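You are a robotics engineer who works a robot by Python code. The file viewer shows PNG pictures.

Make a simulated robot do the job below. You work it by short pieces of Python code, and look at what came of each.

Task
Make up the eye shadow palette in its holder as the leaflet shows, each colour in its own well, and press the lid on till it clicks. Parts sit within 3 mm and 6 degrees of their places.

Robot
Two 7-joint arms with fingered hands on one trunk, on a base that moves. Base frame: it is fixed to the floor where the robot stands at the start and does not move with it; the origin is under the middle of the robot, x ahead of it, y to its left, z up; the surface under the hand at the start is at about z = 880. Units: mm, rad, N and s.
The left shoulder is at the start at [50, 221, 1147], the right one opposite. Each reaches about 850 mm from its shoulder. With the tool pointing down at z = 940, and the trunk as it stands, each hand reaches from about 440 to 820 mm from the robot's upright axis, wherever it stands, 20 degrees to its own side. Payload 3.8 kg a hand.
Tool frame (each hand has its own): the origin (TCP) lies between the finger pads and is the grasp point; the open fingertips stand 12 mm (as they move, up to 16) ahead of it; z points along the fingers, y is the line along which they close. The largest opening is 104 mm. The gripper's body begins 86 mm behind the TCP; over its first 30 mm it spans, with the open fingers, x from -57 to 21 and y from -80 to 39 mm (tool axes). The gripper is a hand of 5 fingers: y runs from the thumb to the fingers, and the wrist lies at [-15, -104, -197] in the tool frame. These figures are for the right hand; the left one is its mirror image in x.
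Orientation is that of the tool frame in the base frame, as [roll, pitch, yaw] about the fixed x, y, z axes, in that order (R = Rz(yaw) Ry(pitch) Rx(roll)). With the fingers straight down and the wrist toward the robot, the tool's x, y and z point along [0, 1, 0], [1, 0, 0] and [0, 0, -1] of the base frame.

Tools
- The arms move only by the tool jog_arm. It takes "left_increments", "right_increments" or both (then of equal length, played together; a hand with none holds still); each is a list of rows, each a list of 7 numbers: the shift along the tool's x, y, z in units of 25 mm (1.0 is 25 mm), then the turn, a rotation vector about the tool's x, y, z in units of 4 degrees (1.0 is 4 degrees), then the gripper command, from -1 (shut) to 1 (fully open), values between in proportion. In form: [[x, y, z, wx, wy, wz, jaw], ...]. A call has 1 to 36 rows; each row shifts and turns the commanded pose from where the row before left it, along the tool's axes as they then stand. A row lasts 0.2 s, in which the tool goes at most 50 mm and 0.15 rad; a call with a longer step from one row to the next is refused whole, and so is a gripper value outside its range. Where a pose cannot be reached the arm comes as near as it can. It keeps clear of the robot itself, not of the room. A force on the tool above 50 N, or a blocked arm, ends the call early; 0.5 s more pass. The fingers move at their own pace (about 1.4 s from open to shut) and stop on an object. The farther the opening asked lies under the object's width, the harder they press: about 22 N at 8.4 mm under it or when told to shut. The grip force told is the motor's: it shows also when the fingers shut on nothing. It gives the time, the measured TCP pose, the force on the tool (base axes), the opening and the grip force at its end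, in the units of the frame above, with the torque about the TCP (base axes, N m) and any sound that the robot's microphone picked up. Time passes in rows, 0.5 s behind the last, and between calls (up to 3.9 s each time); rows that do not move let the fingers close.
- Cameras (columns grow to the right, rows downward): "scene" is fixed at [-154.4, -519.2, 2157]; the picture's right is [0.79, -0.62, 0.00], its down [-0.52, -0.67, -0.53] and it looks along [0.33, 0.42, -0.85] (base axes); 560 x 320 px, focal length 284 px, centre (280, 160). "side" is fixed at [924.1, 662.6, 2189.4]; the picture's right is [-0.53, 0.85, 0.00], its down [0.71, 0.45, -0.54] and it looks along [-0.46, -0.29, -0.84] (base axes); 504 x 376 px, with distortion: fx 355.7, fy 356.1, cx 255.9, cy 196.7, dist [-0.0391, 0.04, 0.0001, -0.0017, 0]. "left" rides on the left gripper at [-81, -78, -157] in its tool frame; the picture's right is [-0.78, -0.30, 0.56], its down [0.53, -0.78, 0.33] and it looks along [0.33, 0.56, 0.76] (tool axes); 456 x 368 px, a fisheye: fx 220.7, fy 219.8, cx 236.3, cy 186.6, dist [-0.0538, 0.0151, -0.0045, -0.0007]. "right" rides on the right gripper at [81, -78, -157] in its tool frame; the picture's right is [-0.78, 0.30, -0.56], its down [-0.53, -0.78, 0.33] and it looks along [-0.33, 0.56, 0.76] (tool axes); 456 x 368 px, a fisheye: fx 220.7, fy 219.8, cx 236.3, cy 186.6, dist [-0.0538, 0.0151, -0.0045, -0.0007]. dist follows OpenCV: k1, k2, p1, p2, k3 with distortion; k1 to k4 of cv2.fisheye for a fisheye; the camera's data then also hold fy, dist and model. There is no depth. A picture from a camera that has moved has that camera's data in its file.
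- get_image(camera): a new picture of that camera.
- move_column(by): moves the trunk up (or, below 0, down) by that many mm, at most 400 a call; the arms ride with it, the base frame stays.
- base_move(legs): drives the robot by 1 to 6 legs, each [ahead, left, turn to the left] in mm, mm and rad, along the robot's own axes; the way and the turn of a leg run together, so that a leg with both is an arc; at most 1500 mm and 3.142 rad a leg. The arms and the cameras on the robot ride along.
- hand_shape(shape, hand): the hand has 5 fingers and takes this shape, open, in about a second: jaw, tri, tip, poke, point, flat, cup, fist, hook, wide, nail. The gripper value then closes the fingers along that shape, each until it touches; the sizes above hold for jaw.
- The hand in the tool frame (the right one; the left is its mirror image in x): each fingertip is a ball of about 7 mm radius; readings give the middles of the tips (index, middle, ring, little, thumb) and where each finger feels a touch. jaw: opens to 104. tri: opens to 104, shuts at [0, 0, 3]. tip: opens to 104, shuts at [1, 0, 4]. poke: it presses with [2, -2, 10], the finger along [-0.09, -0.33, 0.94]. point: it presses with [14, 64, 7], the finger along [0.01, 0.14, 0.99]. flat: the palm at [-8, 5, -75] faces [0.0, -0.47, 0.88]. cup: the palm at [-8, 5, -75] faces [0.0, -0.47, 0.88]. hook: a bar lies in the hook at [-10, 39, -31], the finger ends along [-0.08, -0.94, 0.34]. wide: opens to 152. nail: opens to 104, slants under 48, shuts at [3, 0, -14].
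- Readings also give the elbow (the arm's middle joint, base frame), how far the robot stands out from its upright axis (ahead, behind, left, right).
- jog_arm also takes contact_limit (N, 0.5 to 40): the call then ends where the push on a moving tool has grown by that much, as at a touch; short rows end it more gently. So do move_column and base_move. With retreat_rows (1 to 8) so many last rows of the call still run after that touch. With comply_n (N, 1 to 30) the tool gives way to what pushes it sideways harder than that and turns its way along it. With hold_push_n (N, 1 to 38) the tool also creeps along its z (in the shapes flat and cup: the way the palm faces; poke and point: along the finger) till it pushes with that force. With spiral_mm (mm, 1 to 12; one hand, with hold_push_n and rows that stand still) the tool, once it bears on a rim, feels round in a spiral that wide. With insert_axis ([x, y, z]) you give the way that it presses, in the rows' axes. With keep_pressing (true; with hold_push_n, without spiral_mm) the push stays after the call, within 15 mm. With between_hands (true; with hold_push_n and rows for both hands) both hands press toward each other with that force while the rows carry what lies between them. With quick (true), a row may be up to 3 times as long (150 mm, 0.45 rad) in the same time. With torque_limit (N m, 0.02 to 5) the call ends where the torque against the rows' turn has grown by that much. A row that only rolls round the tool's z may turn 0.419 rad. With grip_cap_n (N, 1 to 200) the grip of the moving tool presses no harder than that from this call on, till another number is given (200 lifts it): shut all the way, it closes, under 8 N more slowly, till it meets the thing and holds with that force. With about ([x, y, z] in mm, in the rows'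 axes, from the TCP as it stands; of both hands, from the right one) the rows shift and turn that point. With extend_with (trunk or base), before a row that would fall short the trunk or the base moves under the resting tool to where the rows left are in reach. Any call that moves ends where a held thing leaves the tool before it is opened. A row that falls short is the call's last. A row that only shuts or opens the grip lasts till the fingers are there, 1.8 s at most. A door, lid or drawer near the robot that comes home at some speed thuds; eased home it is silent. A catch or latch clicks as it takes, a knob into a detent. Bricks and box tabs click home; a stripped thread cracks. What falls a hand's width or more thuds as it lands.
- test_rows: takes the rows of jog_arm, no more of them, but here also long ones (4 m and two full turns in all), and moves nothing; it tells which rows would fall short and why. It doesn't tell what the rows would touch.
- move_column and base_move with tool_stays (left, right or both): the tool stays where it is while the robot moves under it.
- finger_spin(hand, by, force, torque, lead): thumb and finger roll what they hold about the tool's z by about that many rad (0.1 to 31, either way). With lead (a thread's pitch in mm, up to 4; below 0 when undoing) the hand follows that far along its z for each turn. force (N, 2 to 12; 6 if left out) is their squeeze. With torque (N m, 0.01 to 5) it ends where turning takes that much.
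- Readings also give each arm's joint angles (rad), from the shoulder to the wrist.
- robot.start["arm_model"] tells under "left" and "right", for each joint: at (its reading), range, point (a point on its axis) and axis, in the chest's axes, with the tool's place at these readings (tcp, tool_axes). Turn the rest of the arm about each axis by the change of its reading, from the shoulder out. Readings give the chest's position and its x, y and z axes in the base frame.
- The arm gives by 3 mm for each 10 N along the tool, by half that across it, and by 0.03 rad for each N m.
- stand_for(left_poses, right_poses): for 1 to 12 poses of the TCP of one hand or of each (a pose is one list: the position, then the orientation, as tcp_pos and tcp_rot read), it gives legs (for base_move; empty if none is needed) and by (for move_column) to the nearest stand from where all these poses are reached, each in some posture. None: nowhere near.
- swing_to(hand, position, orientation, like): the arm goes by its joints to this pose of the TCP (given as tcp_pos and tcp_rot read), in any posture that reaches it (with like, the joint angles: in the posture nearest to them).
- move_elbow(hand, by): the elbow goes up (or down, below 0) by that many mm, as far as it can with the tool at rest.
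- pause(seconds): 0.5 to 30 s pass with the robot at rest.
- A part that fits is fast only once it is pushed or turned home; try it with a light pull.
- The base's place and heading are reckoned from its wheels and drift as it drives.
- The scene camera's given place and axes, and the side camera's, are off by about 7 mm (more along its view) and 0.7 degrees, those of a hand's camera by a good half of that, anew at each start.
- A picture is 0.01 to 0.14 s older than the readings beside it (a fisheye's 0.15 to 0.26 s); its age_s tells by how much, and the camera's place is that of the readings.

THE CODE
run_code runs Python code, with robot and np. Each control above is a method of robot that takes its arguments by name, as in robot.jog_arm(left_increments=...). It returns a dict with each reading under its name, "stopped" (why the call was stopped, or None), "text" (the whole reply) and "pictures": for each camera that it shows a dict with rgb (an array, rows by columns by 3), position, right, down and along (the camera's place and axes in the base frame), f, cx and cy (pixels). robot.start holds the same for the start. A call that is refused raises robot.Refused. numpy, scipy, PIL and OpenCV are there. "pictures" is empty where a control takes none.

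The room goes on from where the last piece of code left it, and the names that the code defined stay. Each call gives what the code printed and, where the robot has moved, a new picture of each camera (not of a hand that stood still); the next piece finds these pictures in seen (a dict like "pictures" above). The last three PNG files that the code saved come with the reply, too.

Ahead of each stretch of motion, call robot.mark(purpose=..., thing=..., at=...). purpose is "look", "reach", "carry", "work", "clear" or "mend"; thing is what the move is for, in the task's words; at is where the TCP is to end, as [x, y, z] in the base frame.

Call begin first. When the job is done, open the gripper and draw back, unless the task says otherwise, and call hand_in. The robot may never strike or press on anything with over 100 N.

Request:
begin()

```text
The code runs in /workdir/runs/start0.
time: 0.0
left_tcp_pos: [511.6, -17.2, 1153.7]
left_tcp_rot: [3.141, 0.001, 1.57]
left_ft_force: [-0.5, 0.6, -0.4]
left_moment: [0.02, 0.02, 0.06]
left_gripper_width: 103.7
left_grip_force: 0.0
left_shape: jaw
left_fingertips: [[-5.5, 58.3, 2.7], [11.1, 58.8, 3.5], [28.4, 60.7, 0.1], [43.4, 57.3, -19.4], [-0.6, -59.2, 1.6]]
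left_joint angles: [1.958, 0.333, -1.257, 1.635, -1.943, 1.759, -1.934]
left_elbow: [324.5, 288.9, 1223.2]
right_tcp_pos: [362.4, -474.3, 1208.7]
right_tcp_rot: [-3.139, 0.0, 1.57]
right_ft_force: [0.0, 0.6, -0.8]
right_moment: [0.01, -0.01, 0.0]
right_gripper_width: 103.5
right_grip_force: 0.1
right_shape: jaw
right_fingertips: [[6.2, 58.0, 2.5], [-11.3, 59.8, 4.5], [-27.6, 59.0, -0.3], [-42.6, 57.4, -19.5], [-0.5, -58.8, 1.8]]
right_joint angles: [0.456, 1.424, 0.668, 1.827, 1.517, -1.929, 0.175]
right_elbow: [78.3, -513.9, 1131.7]
trunk travel left (down, up): [-225.0, 231.0]
robot x, y, heading: [-3.3, -1.1, 0.001]
stands out: [588.0, 322.0, 359.0, 572.0]
chest position: [11.8, -1.0, 1151.9]
chest axes: [[0.99, 0.0, -0.1411], [0.0, 1.0, 0.0001], [0.1411, -0.0001, 0.99]]
at 0 s; pictures: scene, right, left, side
```

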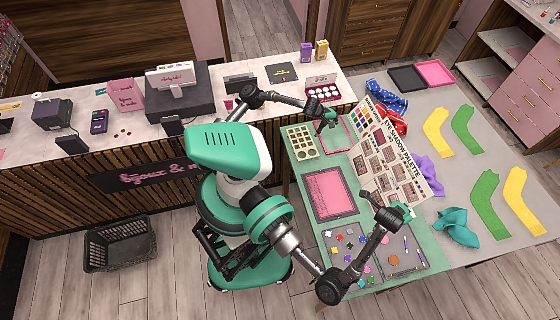

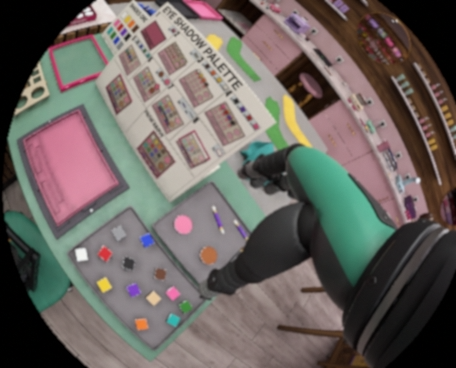

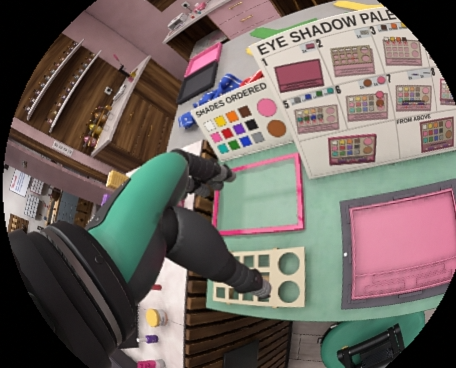

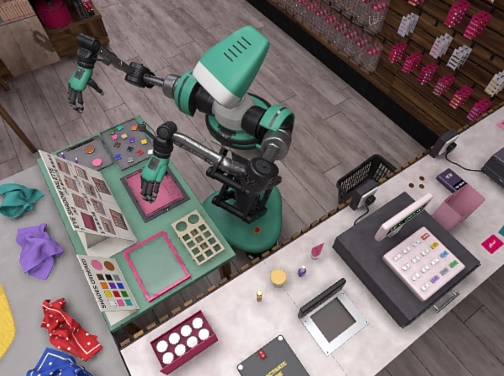

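```python
import cv2, os
from PIL import Image
print(os.getcwd())
print(robot.start.keys())
P0=robot.start['pictures']
for k,v in P0.items():
    print(k,{a:(b if a!='rgb' else b.shape) for a,b in v.items()})
def save(img,name,box=None,s=3):
    if box is not None:
        x0,y0,x1,y1=box; img=img[y0:y1,x0:x1]
    im=cv2.resize(img,None,fx=s,fy=s,interpolation=cv2.INTER_CUBIC)
    Image.fromarray(im).save(name)
save(P0['left']['rgb'],'a.png',(180,0,456,200),5)
save(P0['right']['rgb'],'b.png',(0,0,300,368),4)
save(P0['left']['rgb'],'c.png',(190,140,456,330),5)
print(robot.start['arm_model'])
```

```text
/workdir/runs/start0
dict_keys(['stopped', 'text', 'time', 'left_tcp_pos', 'left_tcp_rot', 'left_ft_force', 'left_moment', 'left_gripper_width', 'left_grip_force', 'left_shape', 'left_fingertips', 'left_joint angles', 'left_elbow', 'right_tcp_pos', 'right_tcp_rot', 'right_ft_force', 'right_moment', 'right_gripper_width', 'right_grip_force', 'right_shape', 'right_fingertips', 'right_joint angles', 'right_elbow', 'trunk travel left (down, up)', 'robot x, y, heading', 'stands out', 'chest position', 'chest axes', 'pictures', 'arm_model'])
scene {'position': array([-154.4, -519.2, 2157. ]), 'right': array([ 0.788 , -0.6156,  0.    ]), 'down': array([-0.5223, -0.6685, -0.5295]), 'along': array([ 0.326 ,  0.4172, -0.8483]), 'f': 283.9, 'cx': 280.0, 'cy': 160.0, 'age_s': 0.023, 'rgb': (320, 560, 3)}
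right {'position': array([ 285.4, -392.8, 1366.6]), 'right': array([ 0.2971, -0.7757,  0.5568]), 'down': array([-0.7769, -0.5355, -0.3314]), 'along': array([ 0.5552, -0.3341, -0.7617]), 'f': 220.7, 'cx': 236.3, 'cy': 186.6, 'fy': 219.8, 'dist': array([-0.0538,  0.0151, -0.0045, -0.0007]), 'model': 'fisheye', 'age_s': 0.236, 'rgb': (368, 456, 3)}
left {'position': array([ 433.9, -100.9, 1311.4]), 'right': array([-0.2963, -0.7763, -0.5563]), 'down': array([-0.7761,  0.5352, -0.3335]), 'along': array([ 0.5567,  0.3329, -0.7611]), 'f': 220.7, 'cx': 236.3, 'cy': 186.6, 'fy': 219.8, 'dist': array([-0.0538,  0.0151, -0.0045, -0.0007]), 'model': 'fisheye', 'age_s': 0.249, 'rgb': (368, 456, 3)}
side {'position': array([ 924.1,  662.6, 2189.4]), 'right': array([-0.5337,  0.8457,  0.    ]), 'down': array([ 0.7117,  0.4492, -0.5401]), 'along': array([-0.4568, -0.2883, -0.8416]), 'f': 355.7, 'cx': 255.9, 'cy': 196.7, 'fy': 356.1, 'dist': array([-0.0391,  0.04  ,  0.0001, -0.0017,  0.    ]), 'model': 'radial', 'age_s': 0.025, 'rgb': (376, 504, 3)}
{'left': {'at': [1.95791, 0.33353, -1.25699, 1.63572, -1.94238, 1.75842, -1.93452], 'range': [[-1.15192, 2.96706], [-0.40143, 2.56563], [-2.56563, 2.56563], [0.03491, 2.51327], [-2.86234, 2.86234], [-2.00713, 2.00713], [-3.00197, 3.00197]], 'point': [[39.7, 152.2, 0.2], [39.7, 221.2, 0.2], [116.4, 249.9, 31.5], [300.3, 290.2, 116.4], [338.4, 201.8, 167.5], [364.0, -2.9, 252.2], [402.9, -2.9, 213.3]], 'axis': [[0.0, -1.0, 0.0001], [-0.3778, 0.0001, 0.9259], [-0.8749, -0.3273, -0.3569], [0.4529, -0.2918, -0.8425], [-0.1145, 0.9181, -0.3795], [0.6595, 0.3559, 0.6621], [-0.7085, 0.0002, 0.7057]], 'slides': [False, False, False, False, False, False, False], 'tcp': [495.2, -18.0, 71.6], 'tool_axes': [[0.0, 1.0, -0.0003], [0.99, 0.0001, 0.1412], [0.1412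, -0.0003, -0.99]]}, 'right': {'at': [0.45623, 1.42506, 0.66846, 1.82701, 1.51652, -1.92841, 0.17541], 'range': [[-1.15192, 2.96706], [-0.40143, 2.56563], [-2.56563, 2.56563], [0.03491, 2.51327], [-2.86234, 2.86234], [-2.00713, 2.00713], [-3.00197, 3.00197]], 'point': [[39.7, -151.9, 0.2], [39.7, -221.0, 0.3], [45.3, -307.6, -11.2], [71.2, -512.6, -11.3], [118.7, -524.4, 86.2], [208.7, -487.9, 286.9], [247.7, -487.9, 248.1]], 'axis': [[0.0, -1.0, 0.0001], [-0.8976, 0.0, -0.4408], [0.064, -0.9894, -0.1303], [-0.8986, -0.1139, 0.4237], [0.4037, 0.1637, 0.9002], [0.1229, -0.9846, 0.1239], [0.708, -0.0005, -0.7062]], 'slides': [False, False, False, False, False, False, False], 'tcp': [339.8, -473.0, 106.3], 'tool_axes': [[0.0003, 1.0, -0.0004], [0.9901, -0.0002, 0.1404], [0.1404, -0.0004, -0.9901]]}}
at 0 s; pictures: a.png, b.png, c.png
```

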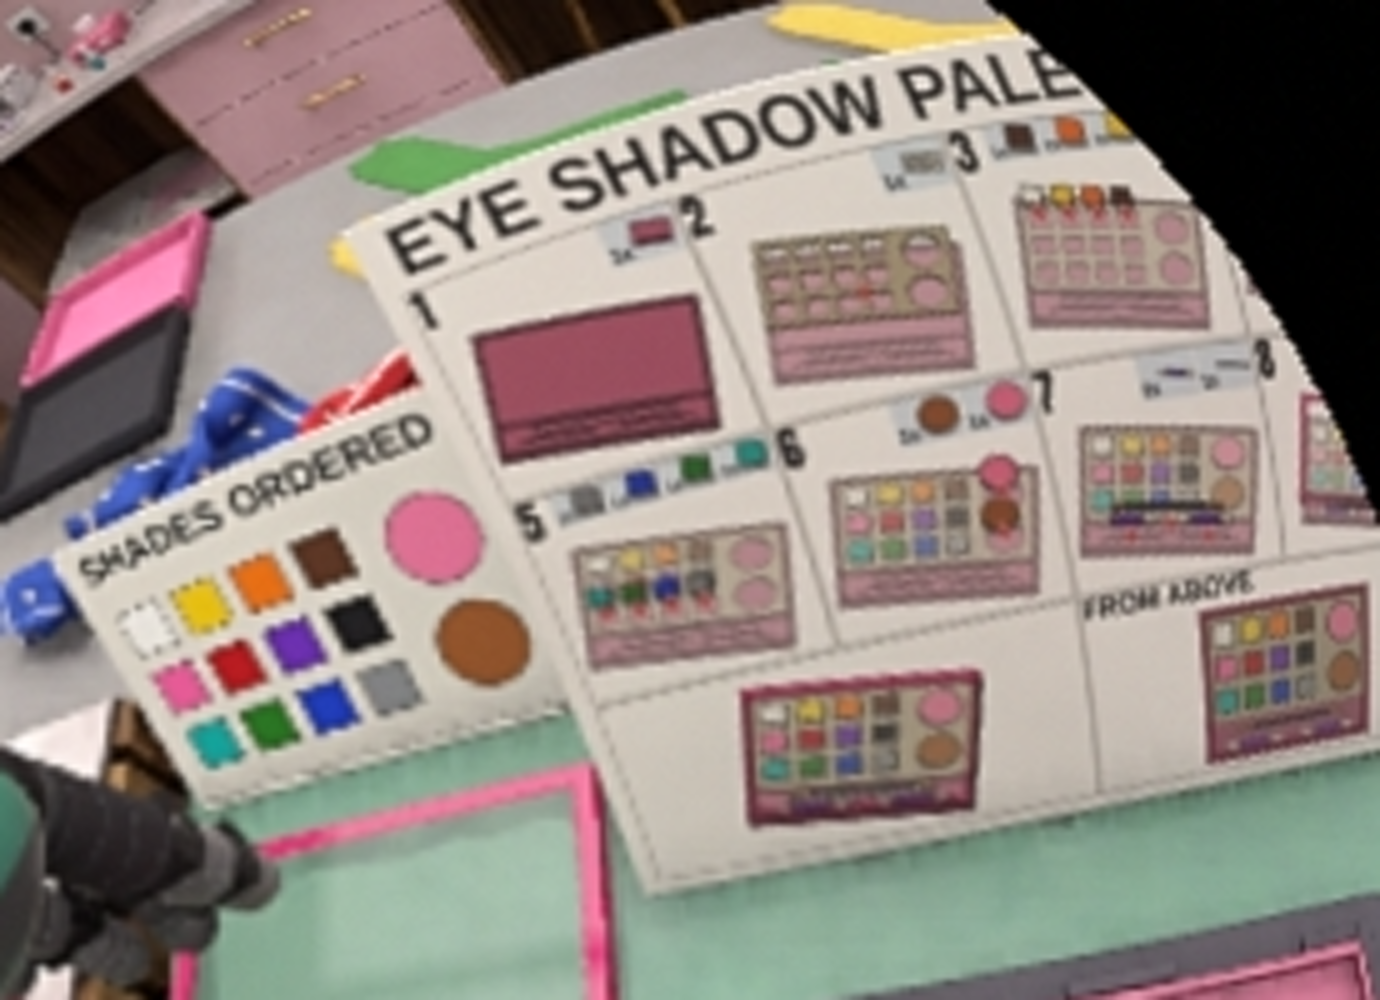

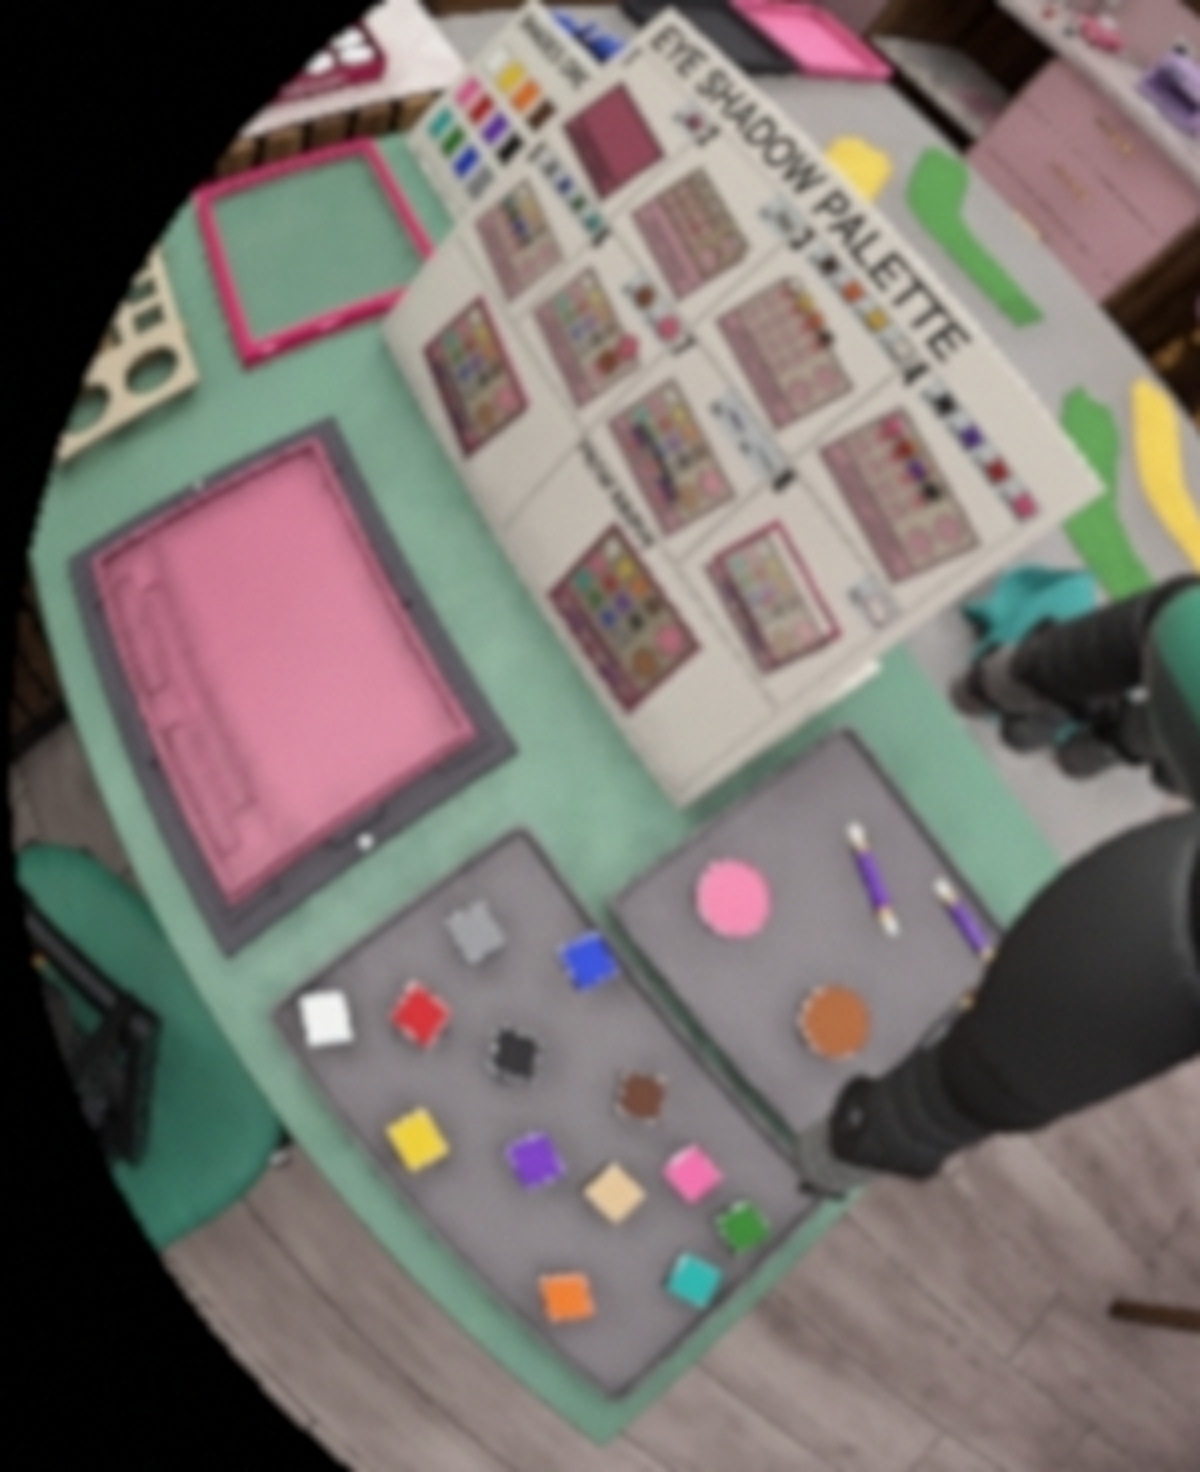

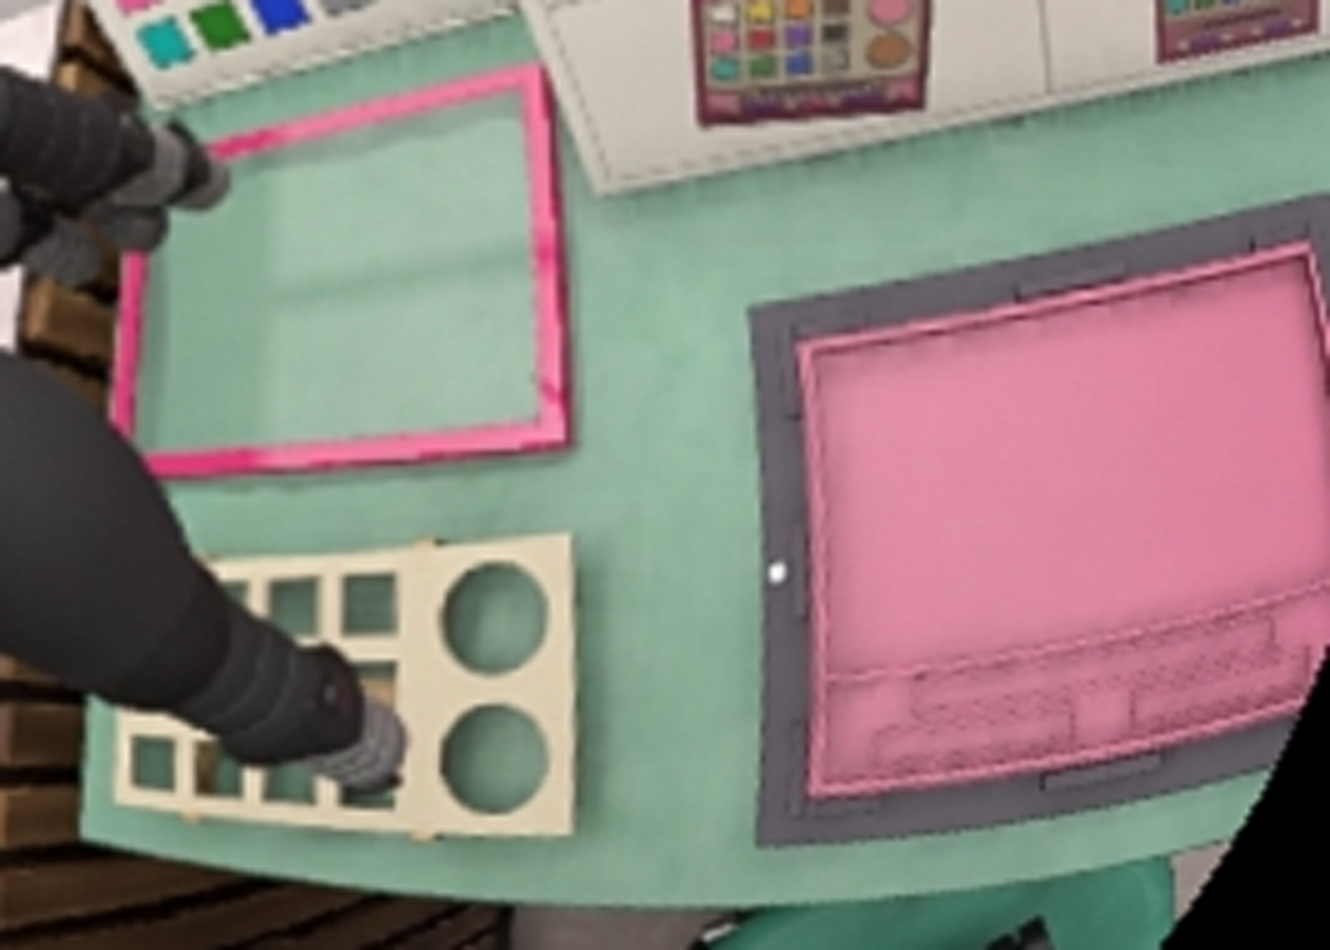

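```python
from scipy.spatial.transform import Rotation as Rot
import time
def grab(cam,n=8):
    ims=[]
    for i in range(n):
        r=robot.get_image(camera=cam)
        p=r['pictures'][cam] if 'pictures' in r else r
        ims.append(p['rgb'].astype(np.float32))
    q=dict(p); q['rgb']=np.clip(np.mean(ims,0),0,255).astype(np.uint8); q['f32']=np.mean(ims,0)
    q['time']=r.get('time')
    return q
def proj(p,X):
    X=np.asarray(X,float); d=X-p['position']
    x=d@p['right']; y=d@p['down']; z=d@p['along']
    fx=p['f']; fy=p.get('fy',fx); m=p.get('model')
    if m=='fisheye':
        r=np.hypot(x,y); th=np.arctan2(r,z); k=p['dist']
        td=th*(1+k[0]*th**2+k[1]*th**4+k[2]*th**6+k[3]*th**8)
        s=td/np.maximum(r,1e-9)
        return np.stack([fx*x*s+p['cx'],fy*y*s+p['cy']],-1)
    a=x/z;b=y/z
    if m=='radial':
        k1,k2,p1,p2,k3=p['dist']; r2=a*a+b*b; g=1+k1*r2+k2*r2**2+k3*r2**3
        a,b=a*g+2*p1*a*b+p2*(r2+2*a*a), b*g+p1*(r2+2*b*b)+2*p2*a*b
    return np.stack([fx*a+p['cx'],fy*b+p['cy']],-1)
def ray(p,uv):
    uv=np.asarray(uv,float); fx=p['f']; fy=p.get('fy',fx); m=p.get('model')
    a=(uv[...,0]-p['cx'])/fx; b=(uv[...,1]-p['cy'])/fy
    if m=='fisheye':
        td=np.hypot(a,b); th=td.copy(); k=p['dist']
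        for i in range(30):
            th=td/(1+k[0]*th**2+k[1]*th**4+k[2]*th**6+k[3]*th**8)
        s=np.sin(th)/np.maximum(td,1e-9); v=np.stack([a*s,b*s,np.cos(th)],-1)
    else:
        if m=='radial':
            k1,k2,p1,p2,k3=p['dist']; a0,b0=a.copy(),b.copy()
            for i in range(20):
                r2=a*a+b*b; g=1+k1*r2+k2*r2**2+k3*r2**3
                a,b=(a0-2*p1*a*b-p2*(r2+2*a*a))/g,(b0-p1*(r2+2*b*b)-2*p2*a*b)/g
        v=np.stack([a,b,np.ones_like(a)],-1); v/=np.linalg.norm(v,axis=-1,keepdims=True)
    return v[...,0:1]*p['right']+v[...,1:2]*p['down']+v[...,2:3]*p['along']
def onz(p,uv,z):
    d=ray(p,uv); t=(z-p['position'][2])/d[...,2]
    return p['position']+d*t[...,None]
def ortho(p,xr,yr,z,s=3,grid=50,name=None):
    # picture: up = +x, left = +y
    H=int((xr[1]-xr[0])*s); W=int((yr[1]-yr[0])*s)
    jj,ii=np.meshgrid(np.arange(W),np.arange(H))
    X=np.stack([xr[1]-ii/s, yr[1]-jj/s, np.full(ii.shape,float(z))],-1)
    uv=proj(p,X).astype(np.float32)
    im=cv2.remap(p['rgb'],uv[...,0],uv[...,1],cv2.INTER_CUBIC)
    if grid:
        for x in range(int(np.ceil(xr[0]/grid))*grid,int(xr[1])+1,grid):
            i=int((xr[1]-x)*s); cv2.line(im,(0,i),(12,i),(255,255,0),1); cv2.putText(im,str(x),(14,i+4),0,0.4,(255,255,0),1)
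            for y in range(int(np.ceil(yr[0]/grid))*grid,int(yr[1])+1,grid):
                j=int((yr[1]-y)*s); cv2.drawMarker(im,(j,i),(0,255,255),cv2.MARKER_CROSS,7,1)
        for y in range(int(np.ceil(yr[0]/grid))*grid,int(yr[1])+1,grid):
            j=int((yr[1]-y)*s); cv2.putText(im,str(y),(j-12,12),0,0.4,(255,255,0),1)
    if name: Image.fromarray(im).save(name)
    return im
r=robot.get_image(camera='left'); print(r.keys(), r.get('time'))
G0={c:grab(c,8) for c in ['left','right','side','scene']}
print(G0['scene']['time'])
ortho(G0['left'],(250,750),(-350,350),880,2,name='a.png')
ortho(G0['right'],(250,750),(-650,150),880,1.8,name='b.png')
ortho(G0['side'],(200,800),(-650,400),880,1.4,name='c.png')
```

```text
dict_keys(['stopped', 'text', 'taken', 'pictures']) None
None
at 0 s; pictures: a.png, b.png, c.png
```

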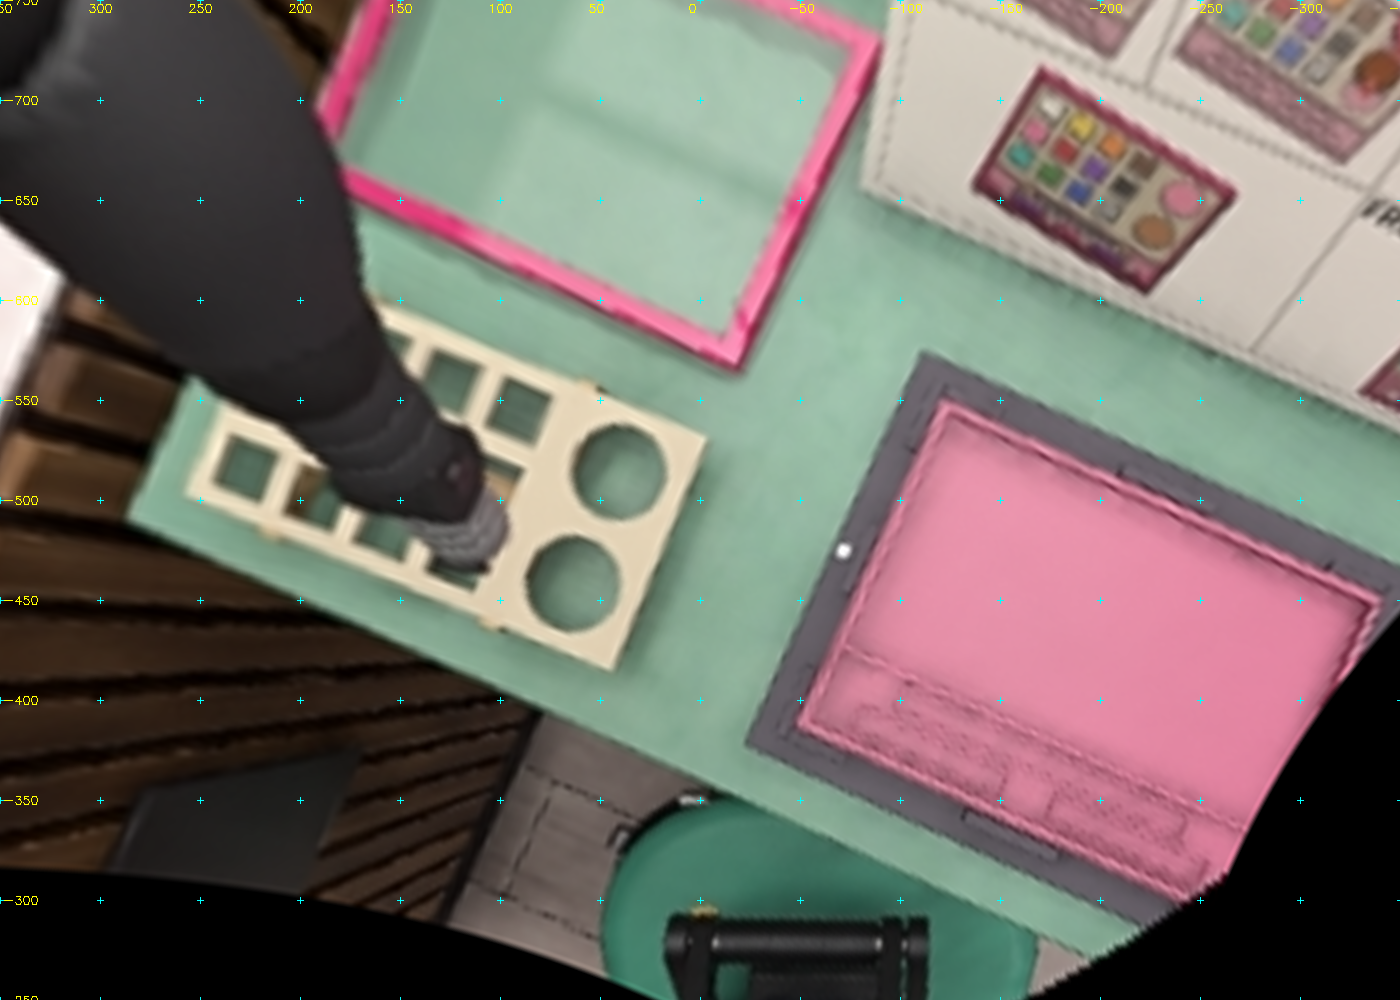

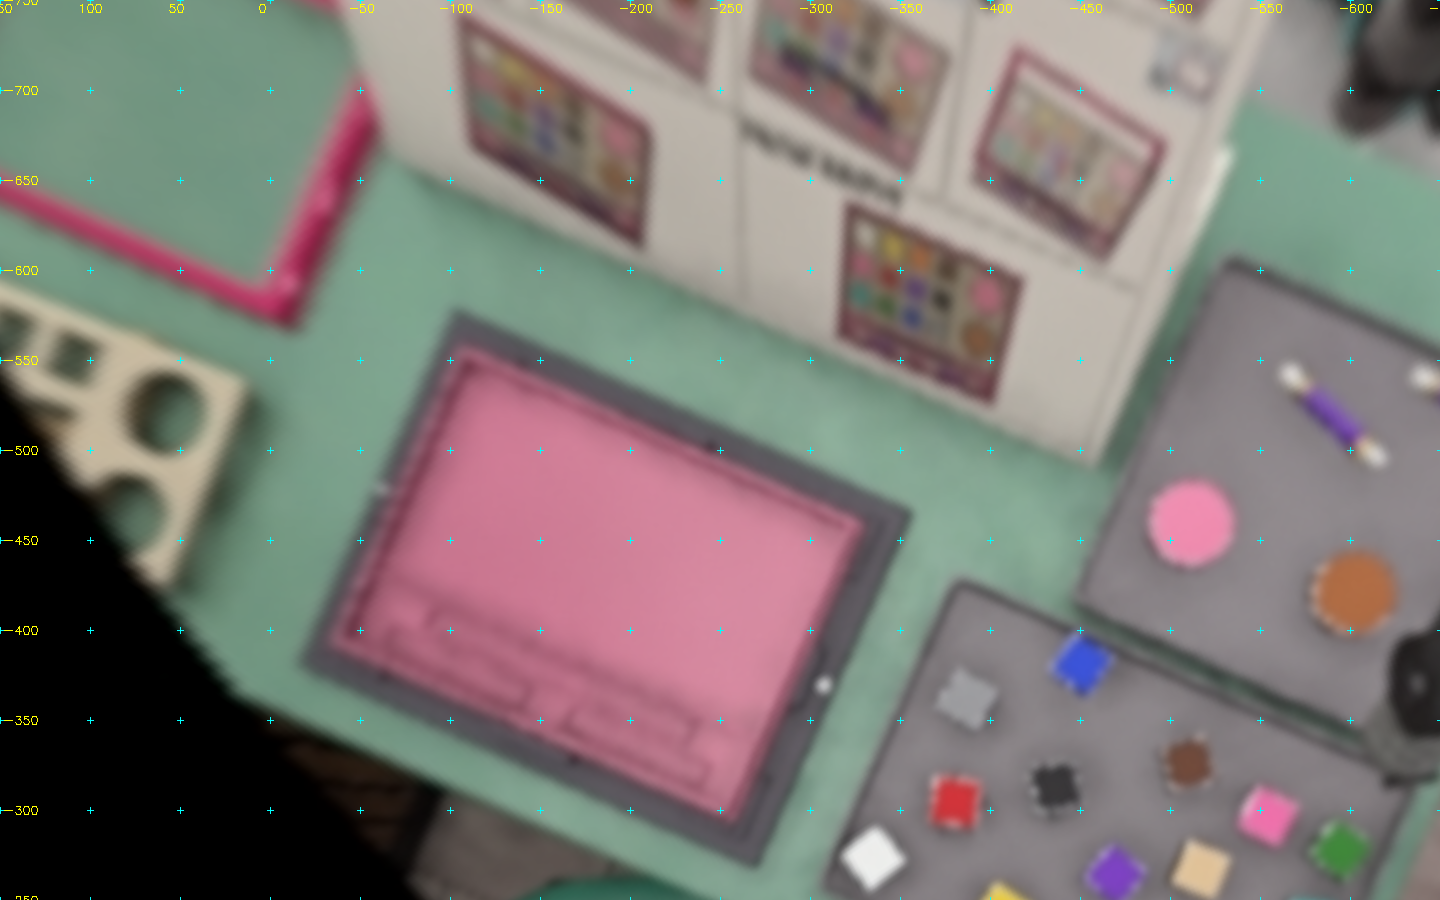

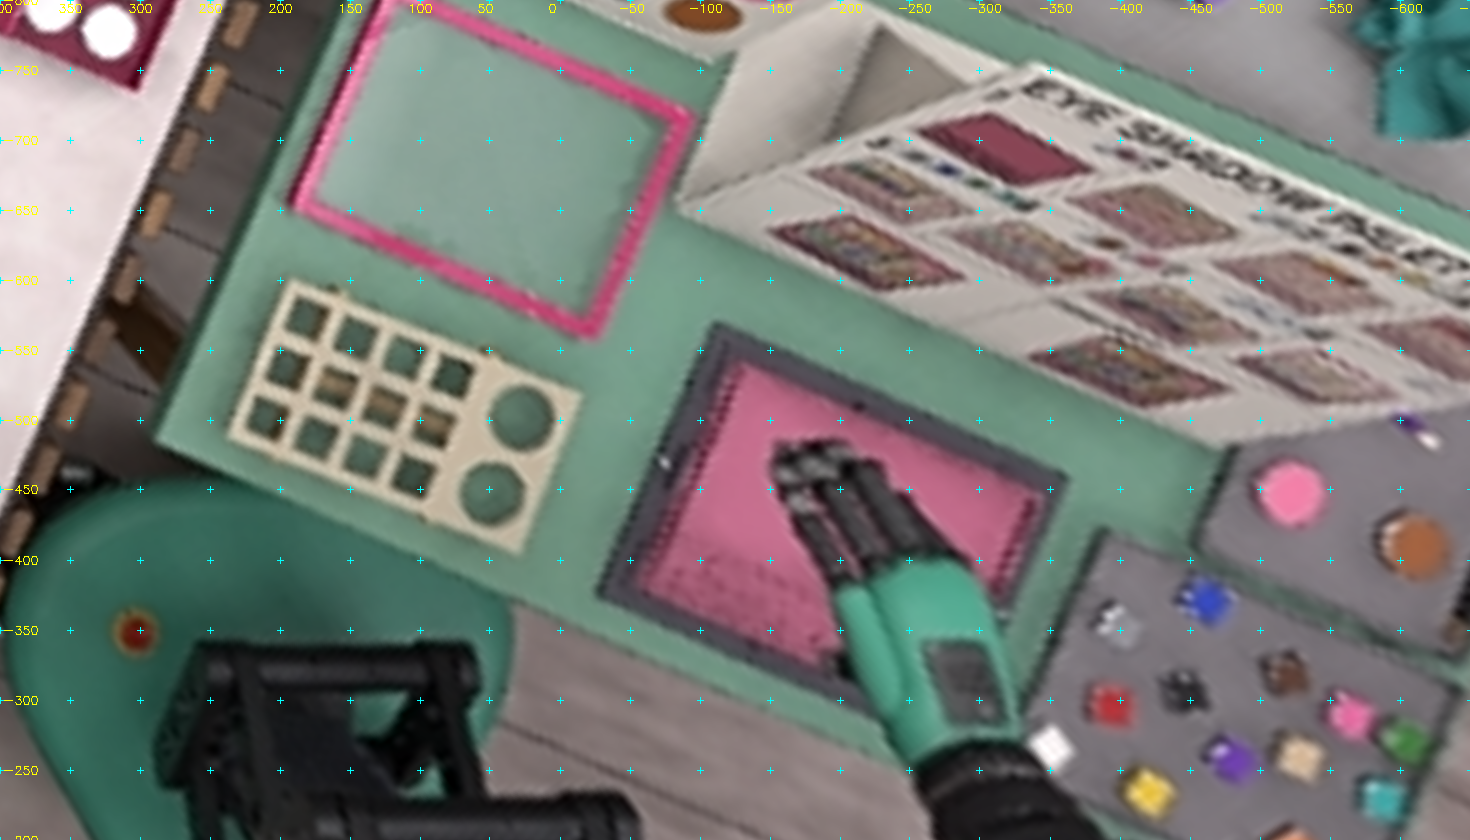

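```python
save(G0['side']['rgb'],'a.png',(90,190,250,330),8)
save(G0['scene']['rgb'],'b.png',(270,90,450,300),6)
save(G0['side']['rgb'],'c.png',(30,110,200,260),8)
```

```text
at 0 s; pictures: a.png, b.png, c.png
```

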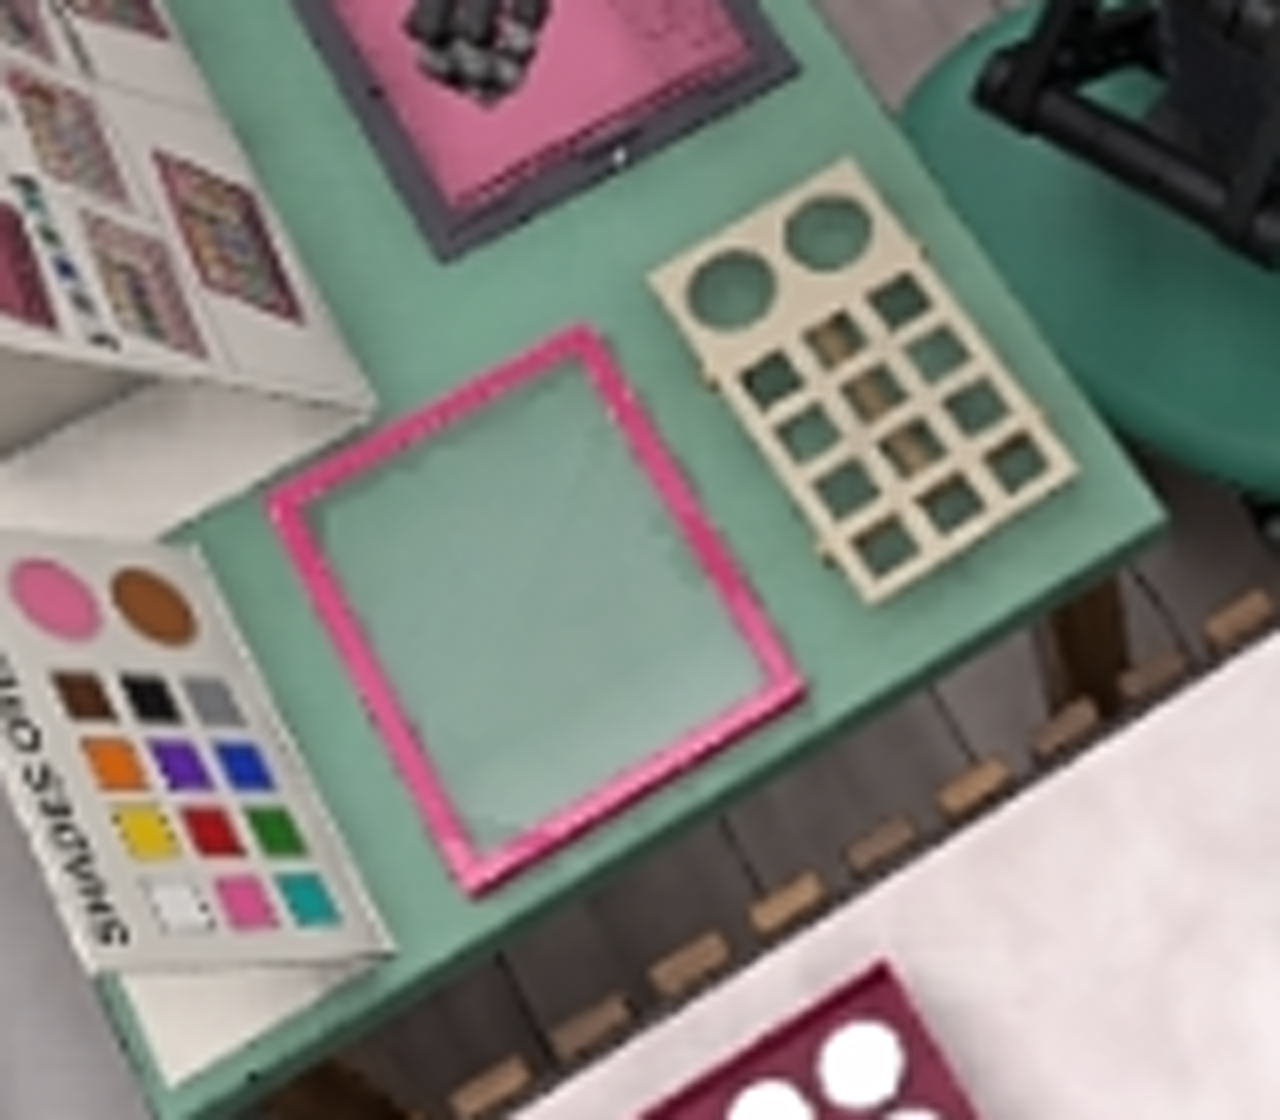

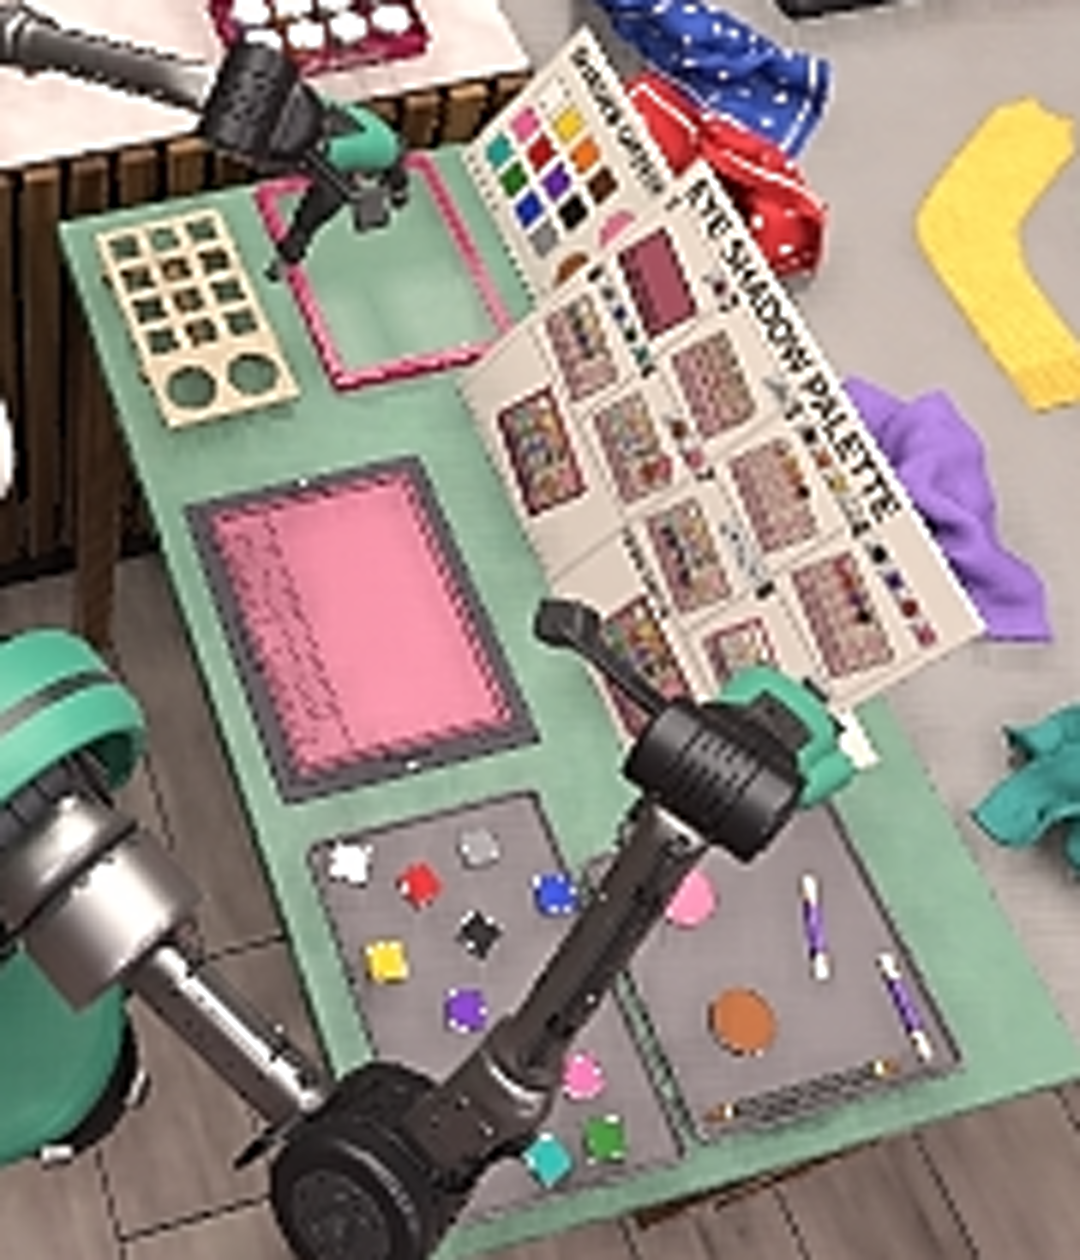

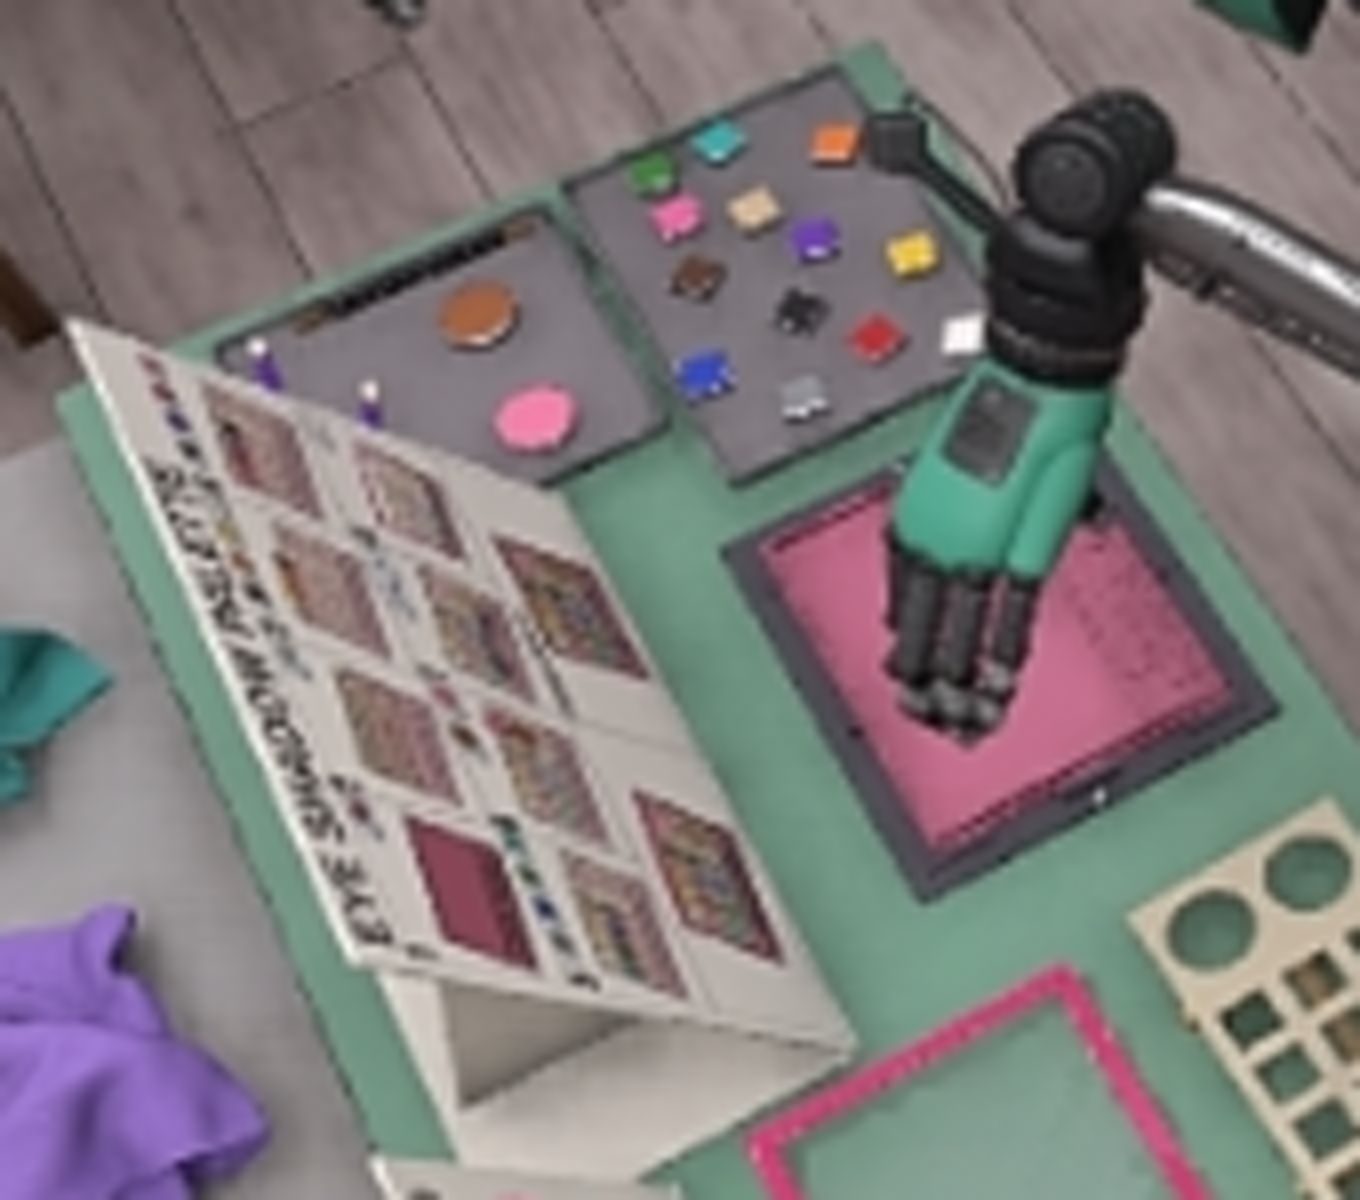

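```python
TH=np.radians(-23.9)
RT=Rot.from_euler('z',TH).as_matrix()
def T2B(P): return np.asarray(P,float)@RT.T
def B2T(P): return np.asarray(P,float)@RT
def orthoT(p,ur,vr,z,s=3,grid=20,name=None,gain=1.0,lab=True):
    H=int((ur[1]-ur[0])*s); W=int((vr[1]-vr[0])*s)
    jj,ii=np.meshgrid(np.arange(W),np.arange(H))
    X=T2B(np.stack([ur[1]-ii/s, vr[1]-jj/s, np.full(ii.shape,float(z))],-1))
    uv=proj(p,X).astype(np.float32)
    im=cv2.remap(p['rgb'],uv[...,0],uv[...,1],cv2.INTER_CUBIC)
    if gain!=1: im=np.clip(im*gain,0,255).astype(np.uint8)
    if grid:
        for x in range(int(np.ceil(ur[0]/grid))*grid,int(ur[1])+1,grid):
            i=int(round((ur[1]-x)*s)); cv2.putText(im,str(x),(2,i+4),0,0.4,(255,255,0),1)
            for y in range(int(np.ceil(vr[0]/grid))*grid,int(vr[1])+1,grid):
                j=int(round((vr[1]-y)*s)); cv2.drawMarker(im,(j,i),(0,255,255),cv2.MARKER_CROSS,5,1)
        for y in range(int(np.ceil(vr[0]/grid))*grid,int(vr[1])+1,grid):
            j=int(round((vr[1]-y)*s)); cv2.putText(im,str(y),(j-12,12),0,0.4,(255,255,0),1)
    if name: Image.fromarray(im).save(name)
    return im
def tri(obs):
    A=np.zeros((3,3)); b=np.zeros(3)
    for p,uv in obs:
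        d=ray(p,uv); w=1/np.linalg.norm(p['position']-np.array([450,-100,880]))**2
        M=(np.eye(3)-np.outer(d,d))*w; A+=M; b+=M@p['position']
    X=np.linalg.solve(A,b)
    return X,[np.round(proj(p,X)-uv,2) for p,uv in obs]
orthoT(G0['left'],(330,730),(-150,470),880,2.4,name='a.png')
orthoT(G0['right'],(330,800),(-480,160),880,2.3,name='b.png')
# virtual pinhole onto the leaflet
def virt(p,uv0,fov_px,size,up=(0,0,1)):
    a=ray(p,np.array(uv0,float)); r=np.cross(a,up); r/=np.linalg.norm(r); d=np.cross(a,r)
    W,H=size; jj,ii=np.meshgrid(np.arange(W)-W/2,np.arange(H)-H/2)
    X=p['position']+a*fov_px+jj[...,None]*r+ii[...,None]*d
    uv=proj(p,X).astype(np.float32)
    return cv2.remap(p['rgb'],uv[...,0],uv[...,1],cv2.INTER_LANCZOS4)
Image.fromarray(virt(G0['left'],(400,100),1900,(1400,1200))).save('c.png')
```

```text
at 0 s; pictures: a.png, b.png, c.png
```

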